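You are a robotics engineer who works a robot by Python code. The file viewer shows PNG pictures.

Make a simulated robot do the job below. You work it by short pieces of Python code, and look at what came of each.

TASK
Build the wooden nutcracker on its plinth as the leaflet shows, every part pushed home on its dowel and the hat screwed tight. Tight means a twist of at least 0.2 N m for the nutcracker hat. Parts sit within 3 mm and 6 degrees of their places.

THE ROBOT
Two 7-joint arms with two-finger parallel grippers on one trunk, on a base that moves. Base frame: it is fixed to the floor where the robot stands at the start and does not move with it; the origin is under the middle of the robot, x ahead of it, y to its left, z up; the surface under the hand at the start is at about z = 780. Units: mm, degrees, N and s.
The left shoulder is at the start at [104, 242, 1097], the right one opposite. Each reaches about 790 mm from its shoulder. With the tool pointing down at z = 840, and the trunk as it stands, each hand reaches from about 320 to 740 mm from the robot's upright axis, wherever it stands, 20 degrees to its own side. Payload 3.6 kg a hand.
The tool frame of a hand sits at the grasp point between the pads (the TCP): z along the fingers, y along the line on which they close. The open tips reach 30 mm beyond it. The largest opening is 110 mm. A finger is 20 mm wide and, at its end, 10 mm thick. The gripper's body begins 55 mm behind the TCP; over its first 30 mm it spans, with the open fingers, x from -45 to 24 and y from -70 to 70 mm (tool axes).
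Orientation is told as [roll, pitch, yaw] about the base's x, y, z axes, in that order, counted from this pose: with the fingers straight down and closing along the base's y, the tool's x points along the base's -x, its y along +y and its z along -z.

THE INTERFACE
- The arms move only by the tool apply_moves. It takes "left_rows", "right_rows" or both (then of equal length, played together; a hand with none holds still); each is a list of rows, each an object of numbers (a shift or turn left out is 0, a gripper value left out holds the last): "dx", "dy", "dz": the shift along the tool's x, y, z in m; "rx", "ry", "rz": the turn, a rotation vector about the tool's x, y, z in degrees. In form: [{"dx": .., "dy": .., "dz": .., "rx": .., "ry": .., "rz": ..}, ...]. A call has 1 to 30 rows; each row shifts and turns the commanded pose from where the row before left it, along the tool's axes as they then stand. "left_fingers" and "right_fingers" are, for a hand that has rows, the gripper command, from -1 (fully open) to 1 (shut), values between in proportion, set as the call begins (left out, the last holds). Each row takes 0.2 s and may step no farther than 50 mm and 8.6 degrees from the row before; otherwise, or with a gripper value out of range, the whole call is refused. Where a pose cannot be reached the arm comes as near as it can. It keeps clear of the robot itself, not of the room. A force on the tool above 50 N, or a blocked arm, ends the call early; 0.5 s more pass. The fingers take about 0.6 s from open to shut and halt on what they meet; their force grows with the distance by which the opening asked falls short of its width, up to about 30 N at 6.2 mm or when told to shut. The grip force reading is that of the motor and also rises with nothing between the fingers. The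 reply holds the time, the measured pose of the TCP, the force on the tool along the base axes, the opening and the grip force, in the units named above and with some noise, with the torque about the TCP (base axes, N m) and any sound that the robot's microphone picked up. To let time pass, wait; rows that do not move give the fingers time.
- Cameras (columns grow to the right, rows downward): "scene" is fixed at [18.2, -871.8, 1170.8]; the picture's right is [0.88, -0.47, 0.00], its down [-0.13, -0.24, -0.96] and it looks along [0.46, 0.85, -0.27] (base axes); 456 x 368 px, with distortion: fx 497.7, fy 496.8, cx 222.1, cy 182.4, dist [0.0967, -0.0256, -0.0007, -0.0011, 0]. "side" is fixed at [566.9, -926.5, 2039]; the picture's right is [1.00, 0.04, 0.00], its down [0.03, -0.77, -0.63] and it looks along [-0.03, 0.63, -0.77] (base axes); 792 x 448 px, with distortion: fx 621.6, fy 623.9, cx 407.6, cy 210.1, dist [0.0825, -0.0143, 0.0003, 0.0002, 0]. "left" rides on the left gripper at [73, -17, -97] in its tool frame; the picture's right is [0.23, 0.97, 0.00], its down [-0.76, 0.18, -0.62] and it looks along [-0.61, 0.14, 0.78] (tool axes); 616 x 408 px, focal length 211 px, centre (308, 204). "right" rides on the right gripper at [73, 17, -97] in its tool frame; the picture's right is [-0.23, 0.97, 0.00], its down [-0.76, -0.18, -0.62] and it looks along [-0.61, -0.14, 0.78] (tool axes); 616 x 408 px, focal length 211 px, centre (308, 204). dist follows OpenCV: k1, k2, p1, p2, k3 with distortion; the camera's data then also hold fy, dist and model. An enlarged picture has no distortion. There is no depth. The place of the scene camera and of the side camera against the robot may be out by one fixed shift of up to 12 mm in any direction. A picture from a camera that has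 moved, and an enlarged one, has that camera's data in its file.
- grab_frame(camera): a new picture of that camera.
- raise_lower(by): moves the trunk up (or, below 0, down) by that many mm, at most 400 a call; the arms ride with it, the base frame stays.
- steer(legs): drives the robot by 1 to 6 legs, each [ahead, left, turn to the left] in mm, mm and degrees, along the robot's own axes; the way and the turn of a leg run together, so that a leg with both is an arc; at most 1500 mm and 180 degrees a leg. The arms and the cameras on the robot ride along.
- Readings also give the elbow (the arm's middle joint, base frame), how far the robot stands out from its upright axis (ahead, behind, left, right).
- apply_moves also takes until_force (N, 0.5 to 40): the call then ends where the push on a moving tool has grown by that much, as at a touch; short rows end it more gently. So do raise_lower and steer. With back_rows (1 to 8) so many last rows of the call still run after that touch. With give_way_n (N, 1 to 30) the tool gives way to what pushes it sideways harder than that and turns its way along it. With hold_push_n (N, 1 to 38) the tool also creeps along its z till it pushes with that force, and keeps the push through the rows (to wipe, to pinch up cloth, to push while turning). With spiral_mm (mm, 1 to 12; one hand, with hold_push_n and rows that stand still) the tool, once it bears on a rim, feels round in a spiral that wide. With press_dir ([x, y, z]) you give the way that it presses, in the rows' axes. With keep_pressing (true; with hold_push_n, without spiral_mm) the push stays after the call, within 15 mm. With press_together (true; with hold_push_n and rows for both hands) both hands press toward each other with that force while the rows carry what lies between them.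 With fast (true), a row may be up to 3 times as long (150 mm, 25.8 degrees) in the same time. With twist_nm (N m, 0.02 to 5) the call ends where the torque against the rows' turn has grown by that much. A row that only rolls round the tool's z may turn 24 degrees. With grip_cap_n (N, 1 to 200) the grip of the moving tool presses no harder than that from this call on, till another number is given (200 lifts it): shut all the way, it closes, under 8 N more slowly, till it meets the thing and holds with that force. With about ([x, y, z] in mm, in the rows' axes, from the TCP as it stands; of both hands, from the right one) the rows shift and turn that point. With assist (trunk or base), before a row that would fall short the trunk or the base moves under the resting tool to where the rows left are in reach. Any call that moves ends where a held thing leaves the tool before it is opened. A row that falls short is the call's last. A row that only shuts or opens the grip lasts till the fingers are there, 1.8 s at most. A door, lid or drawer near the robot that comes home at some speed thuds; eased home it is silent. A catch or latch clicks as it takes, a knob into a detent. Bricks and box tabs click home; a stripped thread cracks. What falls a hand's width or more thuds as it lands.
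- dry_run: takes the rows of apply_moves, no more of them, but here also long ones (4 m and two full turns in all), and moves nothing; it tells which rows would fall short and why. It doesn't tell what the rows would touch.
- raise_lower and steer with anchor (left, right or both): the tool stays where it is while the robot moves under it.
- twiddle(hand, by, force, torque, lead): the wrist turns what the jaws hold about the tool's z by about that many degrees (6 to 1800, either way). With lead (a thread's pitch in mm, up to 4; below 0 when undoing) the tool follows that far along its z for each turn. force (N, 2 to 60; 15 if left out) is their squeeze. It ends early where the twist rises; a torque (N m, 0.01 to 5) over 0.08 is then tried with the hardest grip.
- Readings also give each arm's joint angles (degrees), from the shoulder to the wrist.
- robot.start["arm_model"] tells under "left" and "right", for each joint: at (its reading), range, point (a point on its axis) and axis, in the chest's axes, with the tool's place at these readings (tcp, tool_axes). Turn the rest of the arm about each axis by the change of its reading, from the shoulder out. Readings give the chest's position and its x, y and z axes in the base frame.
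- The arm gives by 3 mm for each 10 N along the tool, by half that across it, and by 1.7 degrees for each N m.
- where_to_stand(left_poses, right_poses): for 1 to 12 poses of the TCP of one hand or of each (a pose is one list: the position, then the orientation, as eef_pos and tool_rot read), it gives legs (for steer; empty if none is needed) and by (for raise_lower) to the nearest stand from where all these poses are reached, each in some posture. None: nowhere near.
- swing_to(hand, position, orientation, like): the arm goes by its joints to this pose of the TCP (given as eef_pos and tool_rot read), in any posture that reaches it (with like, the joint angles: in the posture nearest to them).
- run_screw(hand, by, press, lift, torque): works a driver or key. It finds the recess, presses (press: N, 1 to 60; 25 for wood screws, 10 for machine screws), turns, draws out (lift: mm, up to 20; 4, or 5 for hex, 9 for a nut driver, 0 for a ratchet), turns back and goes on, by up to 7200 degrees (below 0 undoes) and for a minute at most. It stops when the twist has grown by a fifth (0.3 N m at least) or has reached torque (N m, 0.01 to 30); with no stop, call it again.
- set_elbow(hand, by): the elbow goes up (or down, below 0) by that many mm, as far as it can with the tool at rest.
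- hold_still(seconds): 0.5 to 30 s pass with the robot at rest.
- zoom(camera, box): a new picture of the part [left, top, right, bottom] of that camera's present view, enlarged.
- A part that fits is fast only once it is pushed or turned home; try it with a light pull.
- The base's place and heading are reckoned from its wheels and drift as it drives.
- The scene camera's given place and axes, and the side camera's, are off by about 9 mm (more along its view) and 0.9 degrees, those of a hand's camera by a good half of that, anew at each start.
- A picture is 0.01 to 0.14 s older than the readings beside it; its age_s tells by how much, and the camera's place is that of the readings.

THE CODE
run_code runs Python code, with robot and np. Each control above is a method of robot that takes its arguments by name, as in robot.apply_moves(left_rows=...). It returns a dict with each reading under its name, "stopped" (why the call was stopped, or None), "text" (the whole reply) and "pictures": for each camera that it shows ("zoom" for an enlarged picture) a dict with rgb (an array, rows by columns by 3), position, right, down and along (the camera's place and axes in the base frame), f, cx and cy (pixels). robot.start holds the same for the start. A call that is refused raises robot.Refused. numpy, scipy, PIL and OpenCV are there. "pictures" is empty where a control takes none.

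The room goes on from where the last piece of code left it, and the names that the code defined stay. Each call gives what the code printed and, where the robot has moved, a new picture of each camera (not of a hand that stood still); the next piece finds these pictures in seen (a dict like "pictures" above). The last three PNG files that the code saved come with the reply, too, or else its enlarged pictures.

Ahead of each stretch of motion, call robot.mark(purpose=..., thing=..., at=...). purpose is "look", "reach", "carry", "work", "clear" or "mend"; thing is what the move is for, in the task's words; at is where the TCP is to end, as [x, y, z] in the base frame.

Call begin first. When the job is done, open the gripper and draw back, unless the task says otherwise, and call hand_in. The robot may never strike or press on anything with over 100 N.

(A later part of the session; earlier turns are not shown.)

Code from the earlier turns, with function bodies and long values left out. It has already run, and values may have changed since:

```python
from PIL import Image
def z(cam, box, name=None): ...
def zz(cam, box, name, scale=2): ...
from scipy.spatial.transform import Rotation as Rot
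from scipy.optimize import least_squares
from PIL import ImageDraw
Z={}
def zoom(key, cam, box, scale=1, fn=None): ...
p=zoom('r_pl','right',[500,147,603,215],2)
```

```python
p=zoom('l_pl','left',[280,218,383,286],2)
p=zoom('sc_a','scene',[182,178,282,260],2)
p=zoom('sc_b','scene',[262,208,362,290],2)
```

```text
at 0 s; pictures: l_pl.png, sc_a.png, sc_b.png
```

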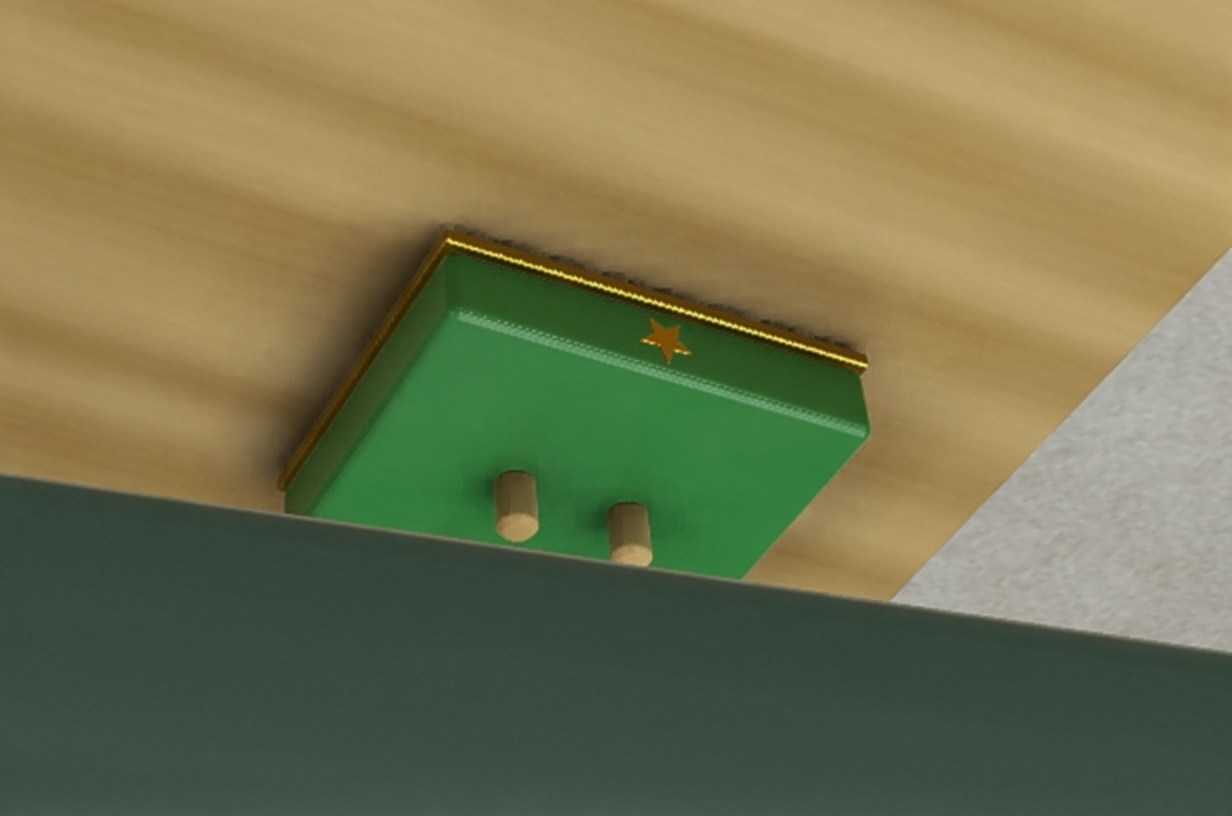

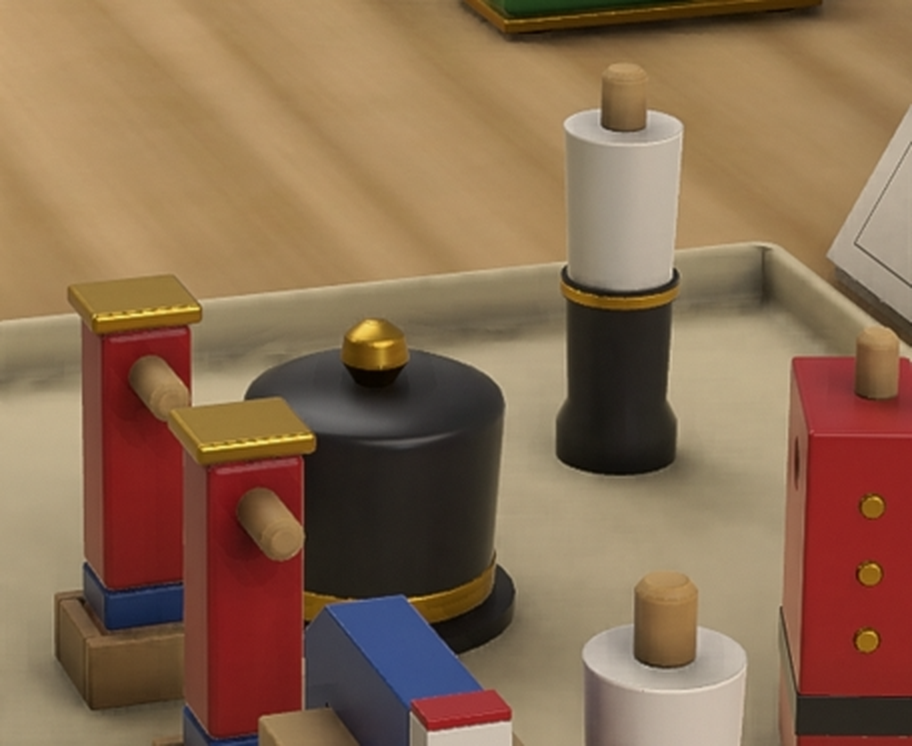

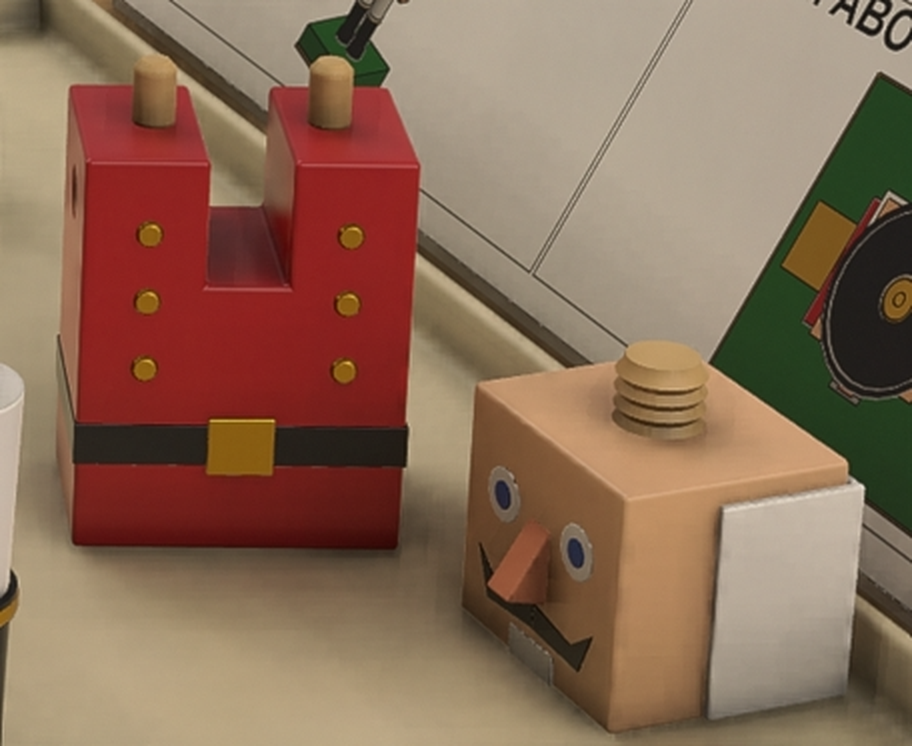

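```python
p=zoom('sc_c','scene',[185,228,285,310],2)
p=zoom('sd_a','side',[300,238,432,320],1.5)
p=zoom('sd_b','side',[290,295,430,380],1.5)
```

```text
at 0 s; pictures: sc_c.png, sd_a.png, sd_b.png
```

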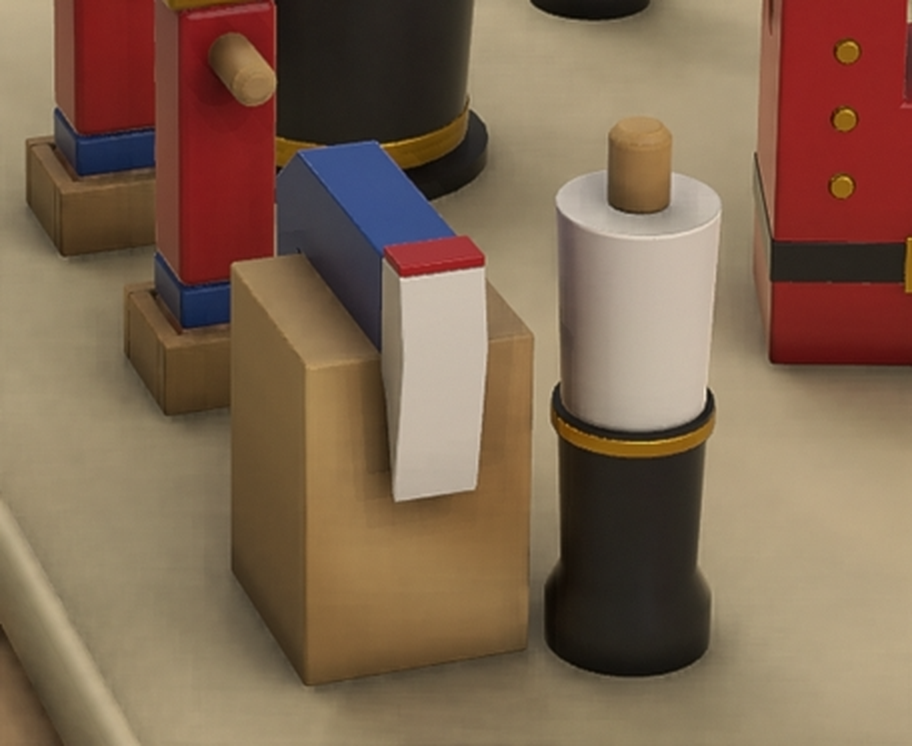

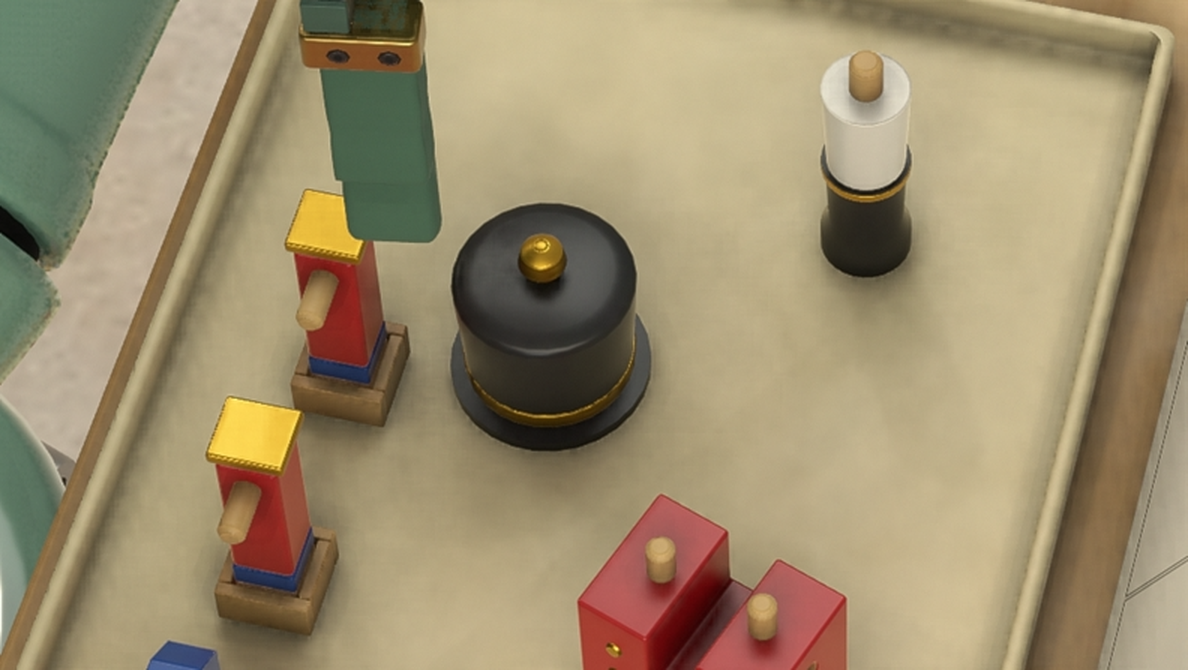

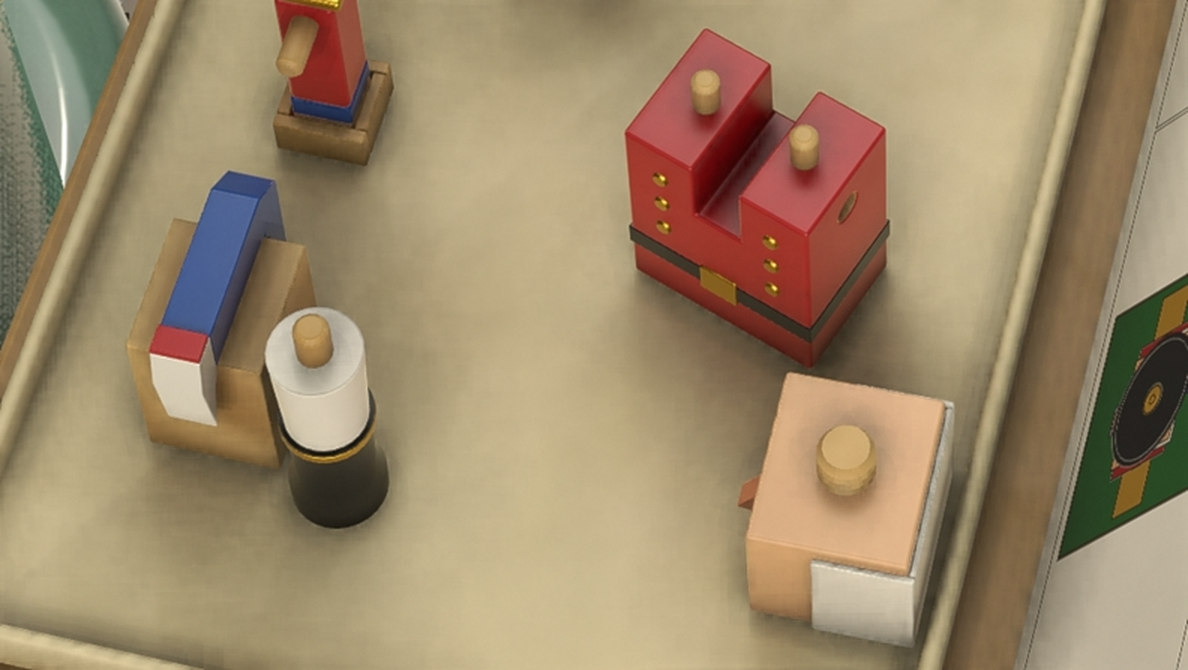

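```python
p=zoom('r_a','right',[210,30,323,105],2)
p=zoom('r_b','right',[235,108,343,180],2)
p=zoom('r_c','right',[290,28,440,155],2)
```

```text
at 0 s; pictures: r_a.png, r_b.png, r_c.png
```

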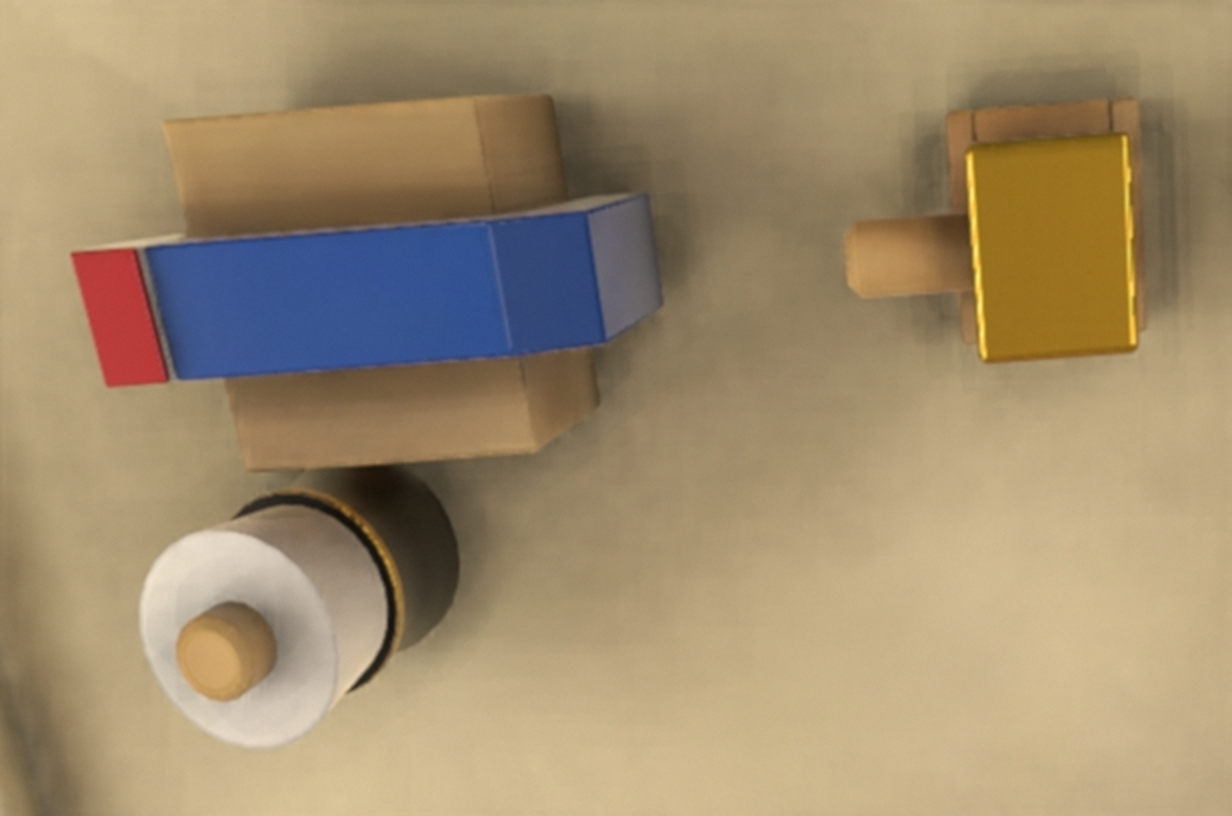

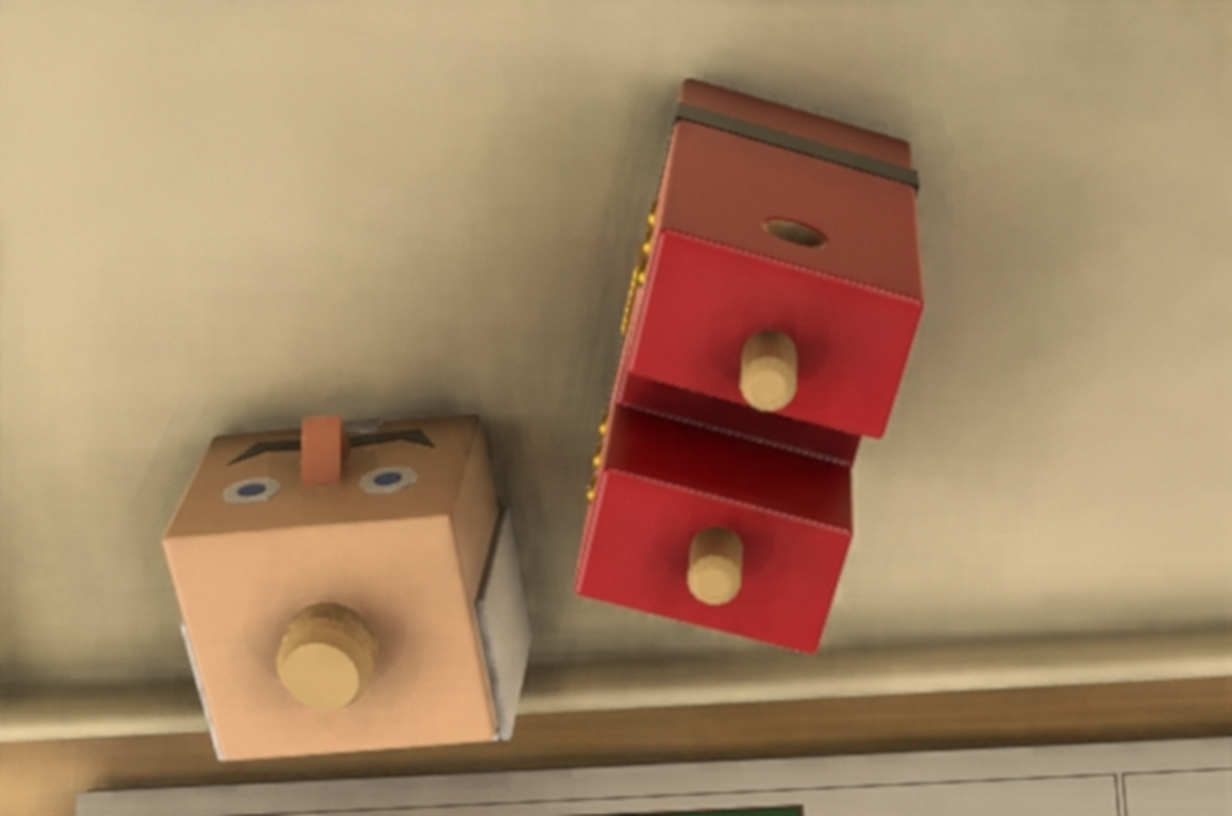

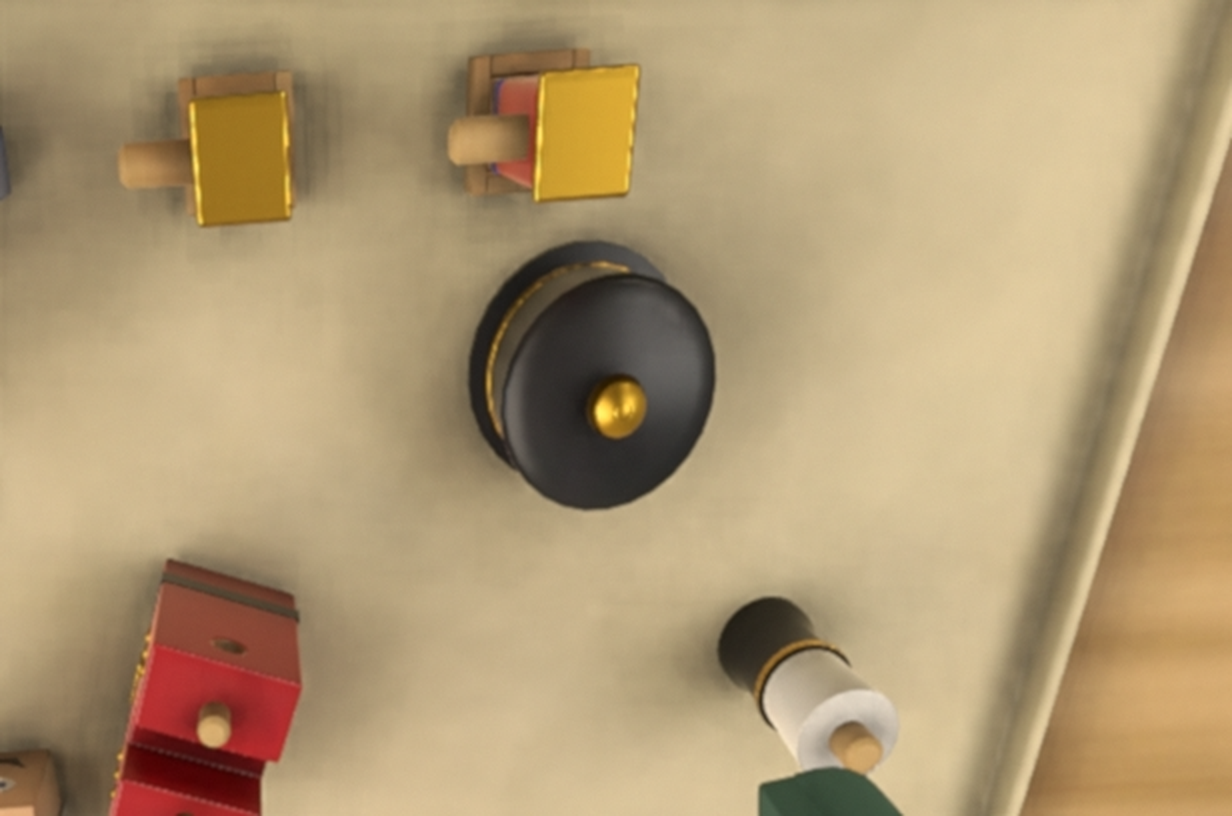

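```python
p=zoom('l_a','left',[10,75,190,180],2)
p=zoom('sc_g','scene',[205,15,305,100],2)
p=zoom('sd_g','side',[265,60,400,160],1.5)
```

```text
at 0 s; pictures: l_a.png, sc_g.png, sd_g.png
```

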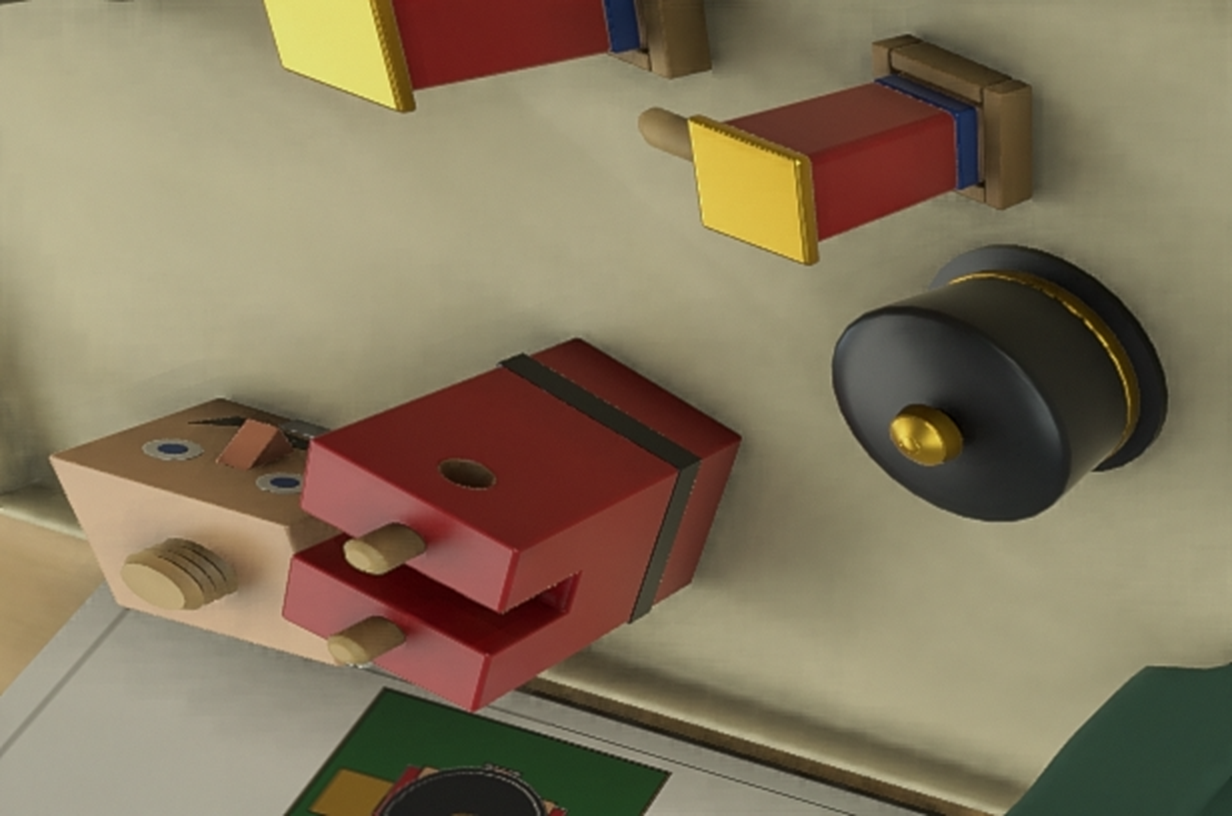

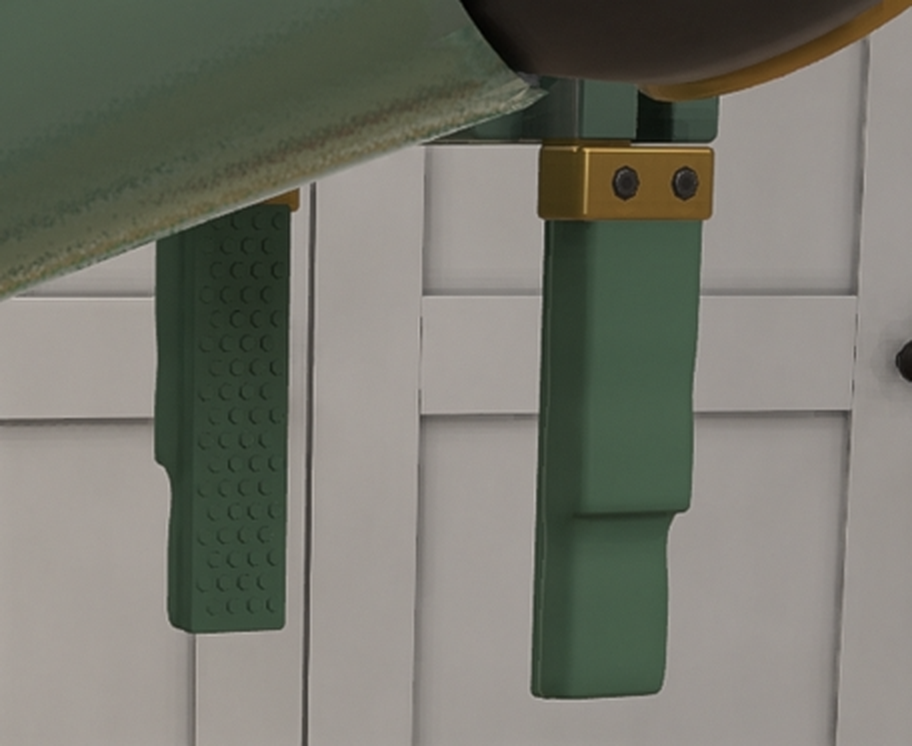

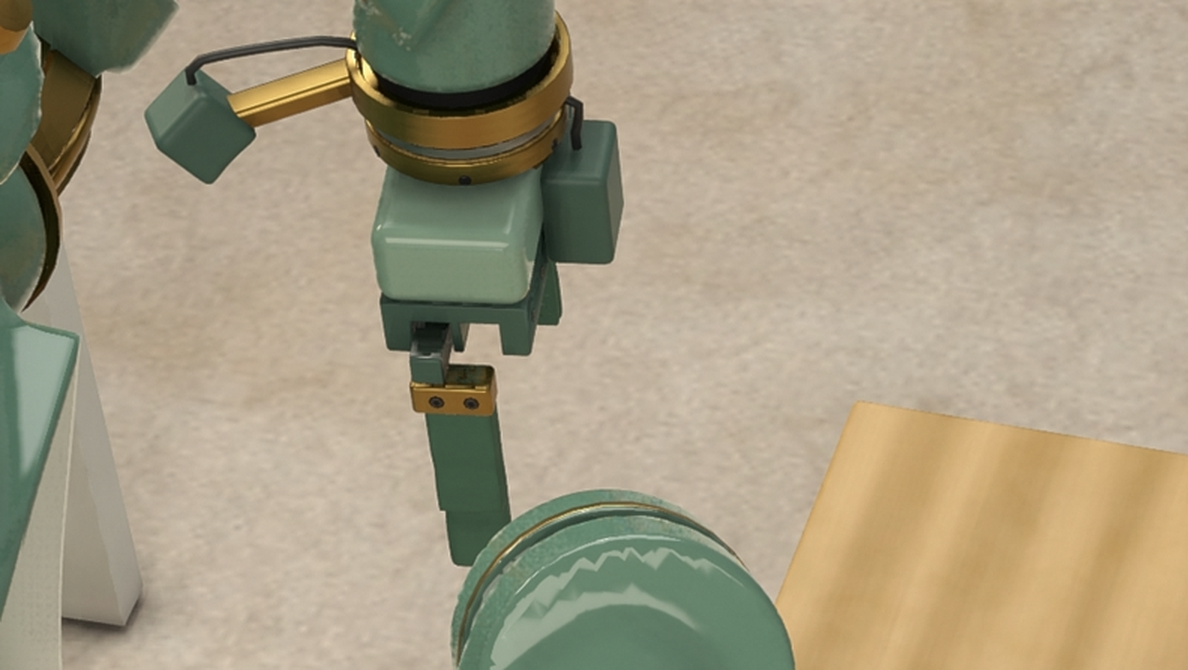

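```python
R0=np.diag([-1.,1.,-1.])
def rpy2R(rpy): return Rot.from_euler('xyz',rpy,degrees=True).as_matrix()@R0
def R2rpy(R): return Rot.from_matrix(R@R0.T).as_euler('xyz',degrees=True)
S=robot.start
for k,p in Z.items():
    if p['cam'] in('left','right'):
        p['tp']=np.array(S[p['cam']+'_eef_pos']); p['tR']=rpy2R(S[p['cam']+'_tool_rot'])
CAMS=['scene','side','left','right']
CC={c:np.zeros(6) for c in CAMS}   # correction in the camera's own axes: shift mm, rotvec deg
def campose(p,cc=None):
    cc=(cc or CC)[p['cam']]
    Rc=np.array([p['right'],p['down'],p['along']]).T
    U,_,Vt=np.linalg.svd(Rc); Rc=U@Vt
    return np.array(p['position'])+Rc@cc[:3], Rc@Rot.from_rotvec(np.radians(cc[3:])).as_matrix()
def proj(key,X,cc=None):
    p=Z[key]; c,Rc=campose(p,cc)
    q=(np.asarray(X,float)-c)@Rc
    return np.stack([p['f']*q[...,0]/q[...,2]+p['cx'],p['f']*q[...,1]/q[...,2]+p['cy']],-1)*p['scale']
def ray(key,uv,cc=None):
    p=Z[key]; c,Rc=campose(p,cc)
    d=Rc@np.array([(uv[0]/p['scale']-p['cx'])/p['f'],(uv[1]/p['scale']-p['cy'])/p['f'],1.]); return c,d/np.linalg.norm(d)
def tri(obs):
    A=np.zeros((3,3));b=np.zeros(3)
    for k,uv in obs.items():
        c,d=ray(k,uv); M=np.eye(3)-np.outer(d,d); A+=M;b+=M@c
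    return np.linalg.solve(A,b)
def onz(key,uv,z):
    c,d=ray(key,uv); return c+d*(z-c[2])/d[2]
O={
'D1':dict(sc_pl=(454,285),sd_pl=(558,321),r_pl=(594,501),l_pl=(517,527)),
'D2':dict(sc_pl=(407,255),sd_pl=(573,252),r_pl=(765,492),l_pl=(631,558)),
'star':dict(sc_pl=(224,383),r_pl=(745,195),l_pl=(666,340)),
'rim_mm':dict(sc_pl=(308,493),sd_pl=(364,464),r_pl=(371,183),l_pl=(448,240)),
'rim_mp':dict(sc_pl=(145,371),r_pl=(1009,151),l_pl=(867,365)),
'rim_pm':dict(sc_pl=(725,456),sd_pl=(695,518),r_pl=(86,620),l_pl=(281,488)),
'legA':dict(sc_pl=(464,557),sc_a=(625,71),sd_a=(866,61),r_c=(860,752)),
'legB':dict(sc_a=(666,582),sc_c=(640,127),sd_b=(311,327),r_a=(214,659)),
'knob':dict(sc_a=(376,323),sd_a=(541,243),r_c=(622,412),l_a=(912,437)),
'B1':dict(sc_b=(155,62),sd_a=(660,547),sd_b=(705,79),r_b=(768,388),r_c=(213,732),l_a=(358,556)),
'B2':dict(sc_b=(331,63),sd_a=(762,604),sd_b=(804,134),r_b=(714,581),l_a=(343,651)),
'bFL':dict(sc_b=(86,162),sd_b=(626,133),r_b=(665,231),l_a=(313,440)),
'bBL':dict(sc_b=(70,86),sd_b=(706,29),r_b=(922,301),l_a=(516,550)),
'bFR':dict(sc_b=(419,164),sd_b=(807,233),r_b=(577,593),l_a=(283,616)),
'bBR':dict(sc_b=(386,88),sd_b=(886,128),r_b=(816,654),l_a=(473,712)),
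'bFL0':dict(sc_b=(73,545),sd_b=(637,270),r_b=(686,78),l_a=(578,338)),
'bFR0':dict(sc_b=(397,547),sd_b=(810,367)),
'bBL0':dict(r_b=(909,142),l_a=(742,437)),
'sFL':dict(sc_b=(208,163),sd_b=(692,168),r_b=(628,372),l_a=(301,506)),
'sFR':dict(sc_b=(298,164),sd_b=(741,197),r_b=(609,470),l_a=(294,557)),
'sFL0':dict(sc_b=(206,288),sd_b=(696,213)),
'sFR0':dict(sc_b=(291,287),sd_b=(742,240)),
'holeL':dict(r_b=(795,233),l_a=(467,473),sc_b=(74,190)),
'stud':dict(sc_b=(661,352),sd_b=(847,447),r_b=(319,676),l_a=(154,586)),
'hFp':dict(sc_b=(477,383),sd_b=(788,374),r_b=(449,516),l_a=(287,525)),
'hFm':dict(sc_b=(625,498),sd_b=(748,538),r_b=(165,540),l_a=(51,458)),
'hBm':dict(sc_b=(847,463),sd_b=(908,568),r_b=(224,759)),
'hBp':dict(sd_b=(944,402),r_b=(496,739)),
'hFm0':dict(sc_b=(612,731),sd_b=(752,607),r_b=(215,437),l_a=(220,398)),
'a1mm':dict(sc_a=(93,318),sd_a=(286,243),r_c=(541,74),l_a=(690,119)),
'a1pm':dict(sc_a=(201,307),r_c=(535,201),l_a=(702,226)),
'a1mp':dict(sc_a=(68,287),sd_a=(305,190),r_c=(639,66),l_a=(799,157)),
'a1pp':dict(sc_a=(174,275),r_c=(629,195),l_a=(808,263)),
'a1tip':dict(sd_a=(309,318),r_c=(450,142)),
'a2mm':dict(sc_a=(199,449),sd_a=(207,454),r_a=(967,148),r_c=(190,99)),
'a2pm':dict(sc_a=(315,436),sd_a=(283,466),r_a=(982,362),r_c=(198,226),l_a=(282,68)),
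'a2mp':dict(sc_a=(168,410),sd_a=(228,397),r_a=(1128,134),r_c=(287,92)),
'a2pp':dict(sc_a=(281,398),sd_a=(302,411),r_a=(1138,349),r_c=(292,219),l_a=(399,110)),
'a2tip':dict(sc_a=(284,542),sc_c=(256,88),sd_a=(230,532),sd_b=(289,65),r_a=(846,260),r_c=(119,166)),
'jFm':dict(sc_c=(400,262),sd_b=(151,347),r_a=(72,253)),
'jFp':dict(sc_c=(484,254),sd_b=(200,354),r_a=(108,386)),
'jRm':dict(sc_c=(385,245),sd_b=(160,326),r_a=(135,249)),
'jRp':dict(sc_c=(468,237),sd_b=(209,335),r_a=(167,382)),
'jBm':dict(sc_c=(299,152),sd_b=(214,188),r_a=(490,223)),
'jBp':dict(sc_c=(379,143),sd_b=(262,196),r_a=(511,346)),
'jCm':dict(sd_b=(229,171),r_a=(587,212)),
'jCp':dict(sd_b=(274,180),r_a=(606,343)),
'beardm':dict(sc_c=(395,501),sd_b=(169,416)),
'beardp':dict(sc_c=(477,489),sd_b=(216,424)),
'kFm':dict(sc_c=(304,367),sd_b=(128,345),r_a=(165,122)),
'kBm':dict(sc_c=(231,263),sd_b=(175,219),r_a=(474,97)),
'kFp':dict(sc_c=(533,336),r_a=(247,470)),
'kBp':dict(sd_b=(304,246),r_a=(533,453)),
'kFm0':dict(sc_c=(307,686),sd_b=(152,440)),
}
KNOWN=[]  # (key, uv, X, sigma_mm)
def BA(O,KNOWN=[],extra=None,verbose=True):
    names=list(O); X0=np.array([tri(O[n]) for n in names])
    def unpack(x):
        cc={c:x[6*i:6*i+6] for i,c in enumerate(CAMS)}
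        return cc,x[24:].reshape(-1,3)
    keys=sorted({k for n in names for k in O[n]})
    idx={k:[i for i,n in enumerate(names) if k in O[n]] for k in keys}
    uv={k:np.array([O[names[i]][k] for i in idx[k]],float) for k in keys}
    def res(x):
        cc,X=unpack(x); r=[]
        for k in keys: r.append(((proj(k,X[idx[k]],cc)-uv[k])/2.0).ravel())
        for k,u,Xk,s in KNOWN:
            d=np.linalg.norm(Xk-Z[k]['position']); r.append((proj(k,Xk,cc)-np.array(u))/(Z[k]['f']*Z[k]['scale']/d*s))
        for c in CAMS:
            r.append(cc[c][:3]/(9 if c in('scene','side') else 3)); r.append(cc[c][3:]/(0.6 if c in('scene','side') else 0.35))
        if extra: r.append(np.array(extra(dict(zip(names,X)))))
        return np.concatenate(r)
    x0=np.concatenate([CC[c] for c in CAMS]+[X0.ravel()])
    s=least_squares(res,x0,loss='soft_l1',f_scale=2.)
    cc,X=unpack(s.x)
    if verbose:
        for c in CAMS: print(c,cc[c])
        print('cost',s.cost)
    P=dict(zip(names,X))
    return cc,P
def extra(P):
    r=[]
    for g in (['bFL','bBL','bFR','bBR','hFp'][:4],['rim_mm','rim_mp','rim_pm'],['D1','D2'],['bFL0','bFR0','bBL0','hFm0','kFm0'],['legA','legB'],['a1mm','a1pm','a1mp','a1pp','a2mm','a2pm','a2mp','a2pp']):
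        zs=np.array([P[n][2] for n in g]); r+=list((zs-zs.mean())/0.4)
    return r
cc,P=BA(O,[],extra); CC.update(cc)
for n in P: print(n,P[n],[ (k,np.round(proj(k,P[n])-O[n][k]).astype(int).tolist()) for k in O[n] if np.abs(proj(k,P[n])-O[n][k]).max()>3.5])
```

```text
scene [ 5.35 14.25  7.58 -0.72  0.34 -0.09]
side [ 5.18  1.56 -0.99  0.16  0.07 -0.85]
left [-0.07 -0.01  0.72 -0.   -0.17 -0.2 ]
right [-0.33 -0.07 -2.89  0.24 -0.08  0.32]
cost 58.545446164280065
D1 [726.62 259.53 819.77] []
D2 [731.82 289.13 819.78] []
star [680.55 283.36 796.66] []
rim_mm [670.96 228.85 785.47] []
rim_mp [690.48 338.58 785.44] []
rim_pm [770.13 211.88 785.25] []
legA [521.2  -76.23 873.11] [('r_c', [2, 4])]
legB [ 380.86 -315.94  873.05] []
knob [ 433.33 -124.67  845.78] [('l_a', [-1, 5])]
B1 [ 477.01 -235.48  872.16] []
B2 [ 504.91 -250.81  871.85] []
bFL [ 456.07 -245.46  859.89] []
bBL [ 474.75 -211.86  859.89] []
bFR [ 507.36 -274.25  859.93] []
bBR [ 526.38 -240.35  859.93] []
bFL0 [ 455.79 -245.72  784.84] []
bFR0 [ 507.14 -274.34  784.98] []
bBL0 [ 474.77 -211.65  784.88] []
sFL [ 474.74 -256.19  859.93] []
sFR [ 488.9  -263.67  859.81] []
sFL0 [ 475.21 -256.12  835.74] []
sFR0 [ 488.39 -263.82  836.15] []
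holeL [ 465.07 -228.49  846.74] []
stud [ 520.92 -325.58  840.39] []
hFp [ 503.46 -298.46  827.71] []
hFm [ 496.38 -346.54  827.69] []
hBm [ 538.71 -353.18  827.46] []
hBp [ 546.09 -304.4   827.43] []
hFm0 [ 496.38 -346.75  784.86] []
a1mm [ 365.06 -139.38  863.12] []
a1pm [ 385.66 -143.16  863.22] []
a1mp [ 368.04 -120.88  863.01] []
a1pp [ 388.92 -124.36  863.23] []
a1tip [ 372.41 -157.76  853.6 ] []
a2mm [ 352.73 -208.44  863.14] []
a2pm [ 373.58 -212.13  863.25] [('sd_a', [-1, 4])]
a2mp [ 355.93 -189.64  863.23] []
a2pp [ 376.65 -193.27  863.35] []
a2tip [ 360.14 -226.28  850.94] [('sd_a', [-1, 5]), ('sd_b', [-1, 5])]
jFm [ 337.35 -317.19  860.16] []
jFp [ 350.75 -319.54  859.76] [('sd_b', [0, 4])]
jRm [ 338.76 -309.85  859.54] []
jRp [ 352.09 -312.43  859.23] []
jBm [ 346.41 -267.24  857.21] []
jBp [ 359.05 -269.56  857.16] [('sc_c', [-6, 0]), ('r_a', [0, 4])]
jCm [ 348.03 -256.89  847.66] []
jCp [ 361.34 -259.28  848.45] []
beardm [ 337.42 -316.23  819.34] []
beardp [ 350.76 -318.27  819.14] []
kFm [ 327.06 -306.24  840.18] []
kBm [ 333.85 -267.72  840.41] []
kFp [ 363.86 -313.03  840.02] []
kBp [ 370.91 -274.58  840.61] []
kFm0 [ 327.23 -306.42  784.89] []
at 0 s; pictures: none, as the robot has not moved
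```

```python
def mark(key,pts,fn=None,col=(0,255,255),lines=[],r=4,crop=None):
    p=Z[key]; im=Image.fromarray(p['rgb']); s=p['scale']
    if s!=1: im=im.resize((int(im.width*s),int(im.height*s)),Image.LANCZOS)
    d=ImageDraw.Draw(im)
    for X in pts:
        u,v=proj(key,X); d.line([u-r,v,u+r,v],fill=col); d.line([u,v-r,u,v+r],fill=col)
    for L in lines:
        q=proj(key,np.array(L)); d.line([tuple(a) for a in q],fill=col)
    if crop: im=im.crop(crop)
    im.save(fn or key+'_m.png')
def fingerlines(tp,tR,w):
    L=[]
    for s in(1,-1):
        L.append([tp+tR@np.array(v) for v in [(10,s*w/2,-30),(10,s*w/2,30),(-10,s*w/2,30),(-10,s*w/2,-30)]])
        L.append([tp+tR@np.array(v) for v in [(10,s*w/2,30),(10,s*(w/2+10),30),(10,s*(w/2+10),10)]])
    return L
def hz(key,cam,box,scale=2,st=None):
    p=zoom(key,cam,box,scale); st=st or S
    if cam in('left','right'):
        p['tp']=np.array(st[cam+'_eef_pos']); p['tR']=rpy2R(st[cam+'_tool_rot'])
    return p
for key,box in (('r_f1',[170,170,273,238]),('r_f2',[365,135,468,203])):
    p=hz(key,'right',box); mark(key,[],lines=fingerlines(p['tp'],p['tR'],110),fn=key+'.png')
mark('sc_g',[],lines=fingerlines(p['tp'],p['tR'],110))
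```

```text
at 0 s; pictures: r_f1.png, r_f2.png, sc_g_m.png
```

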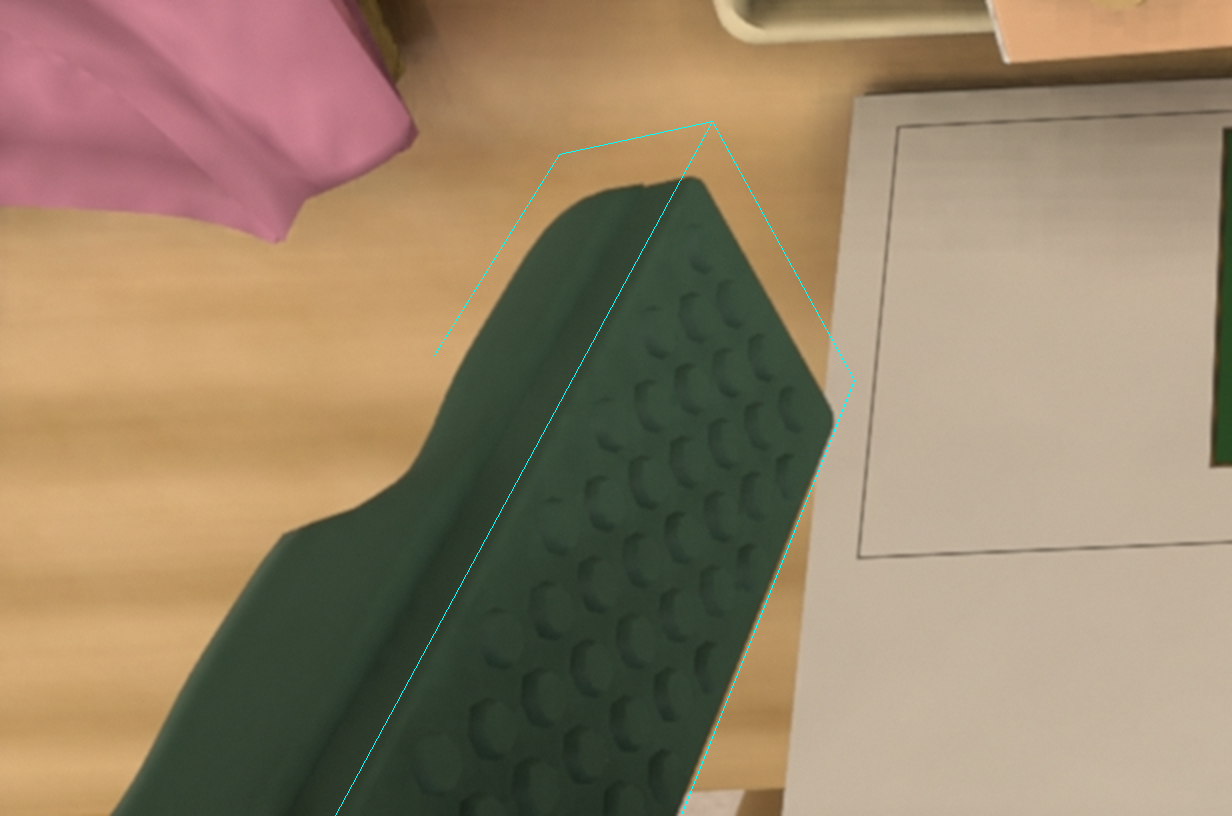

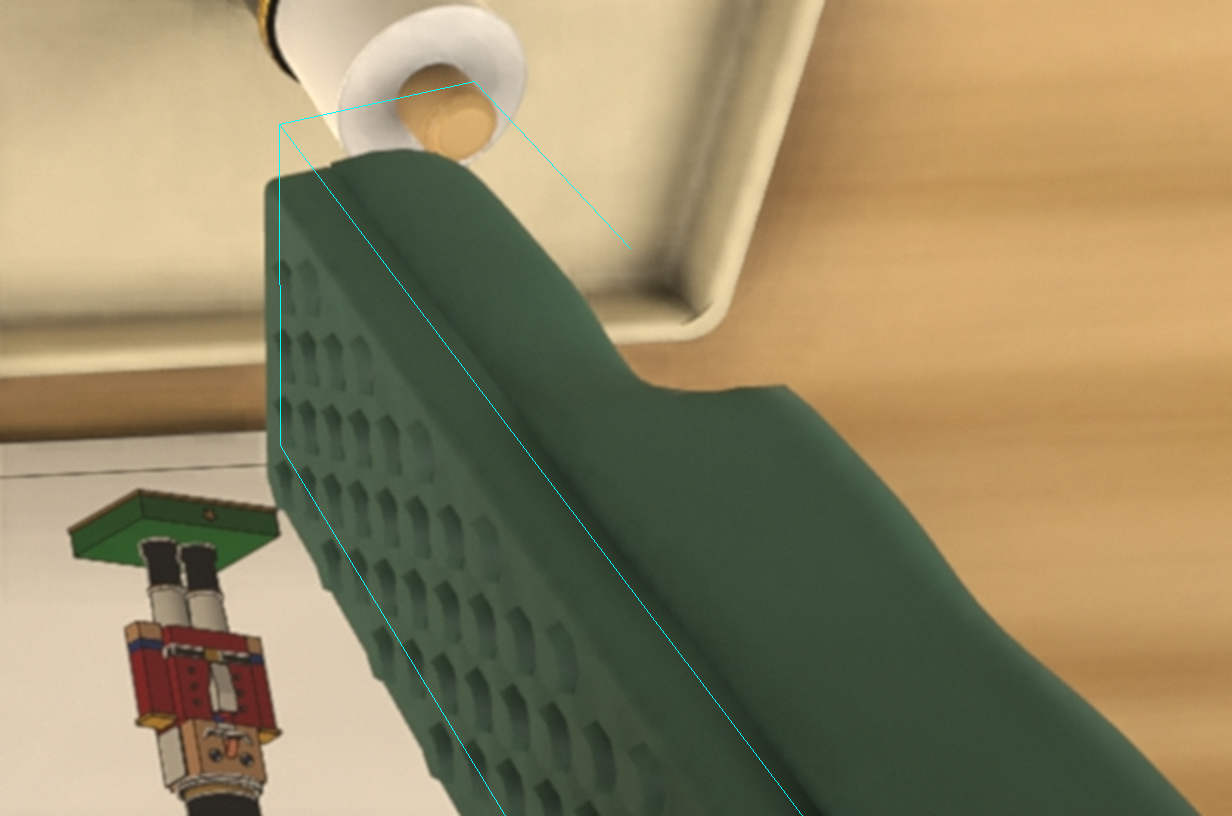

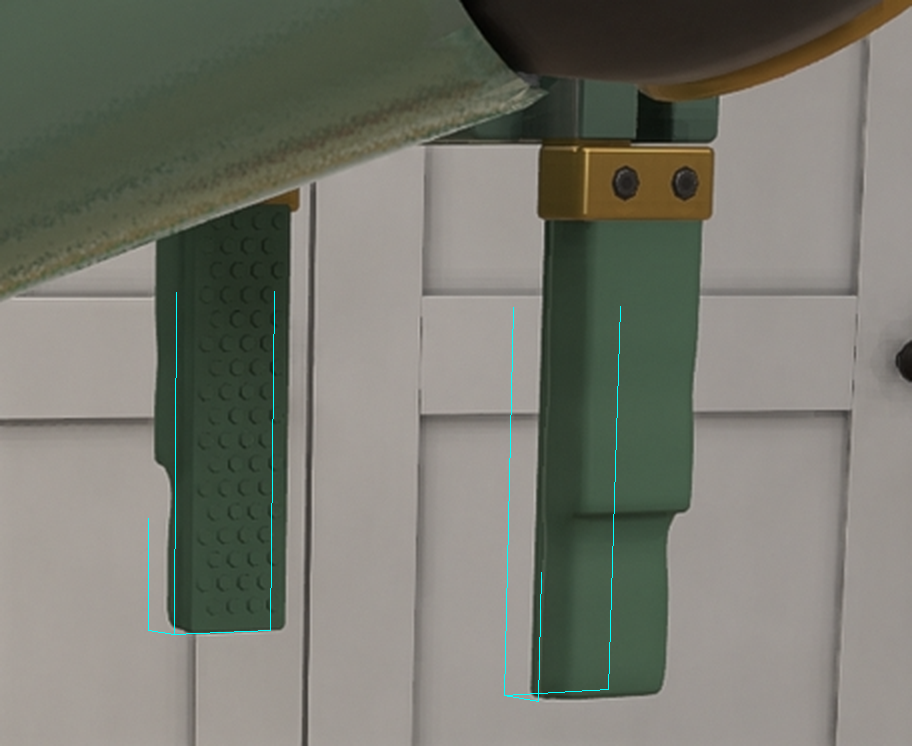

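```python
for key,box in (('l_f1',[150,135,253,203]),('l_f2',[350,170,453,238])):
    p=hz(key,'left',box); mark(key,[],lines=fingerlines(p['tp'],p['tR'],110),fn=key+'.png')
pr=Z['r_f1']
p=zoom('sd_f','side',[280,180,412,275],1.5)
mark('sd_f',[],lines=fingerlines(pr['tp'],pr['tR'],110),fn='sd_f.png')
```

```text
at 0 s; pictures: l_f1.png, l_f2.png, sd_f.png
```

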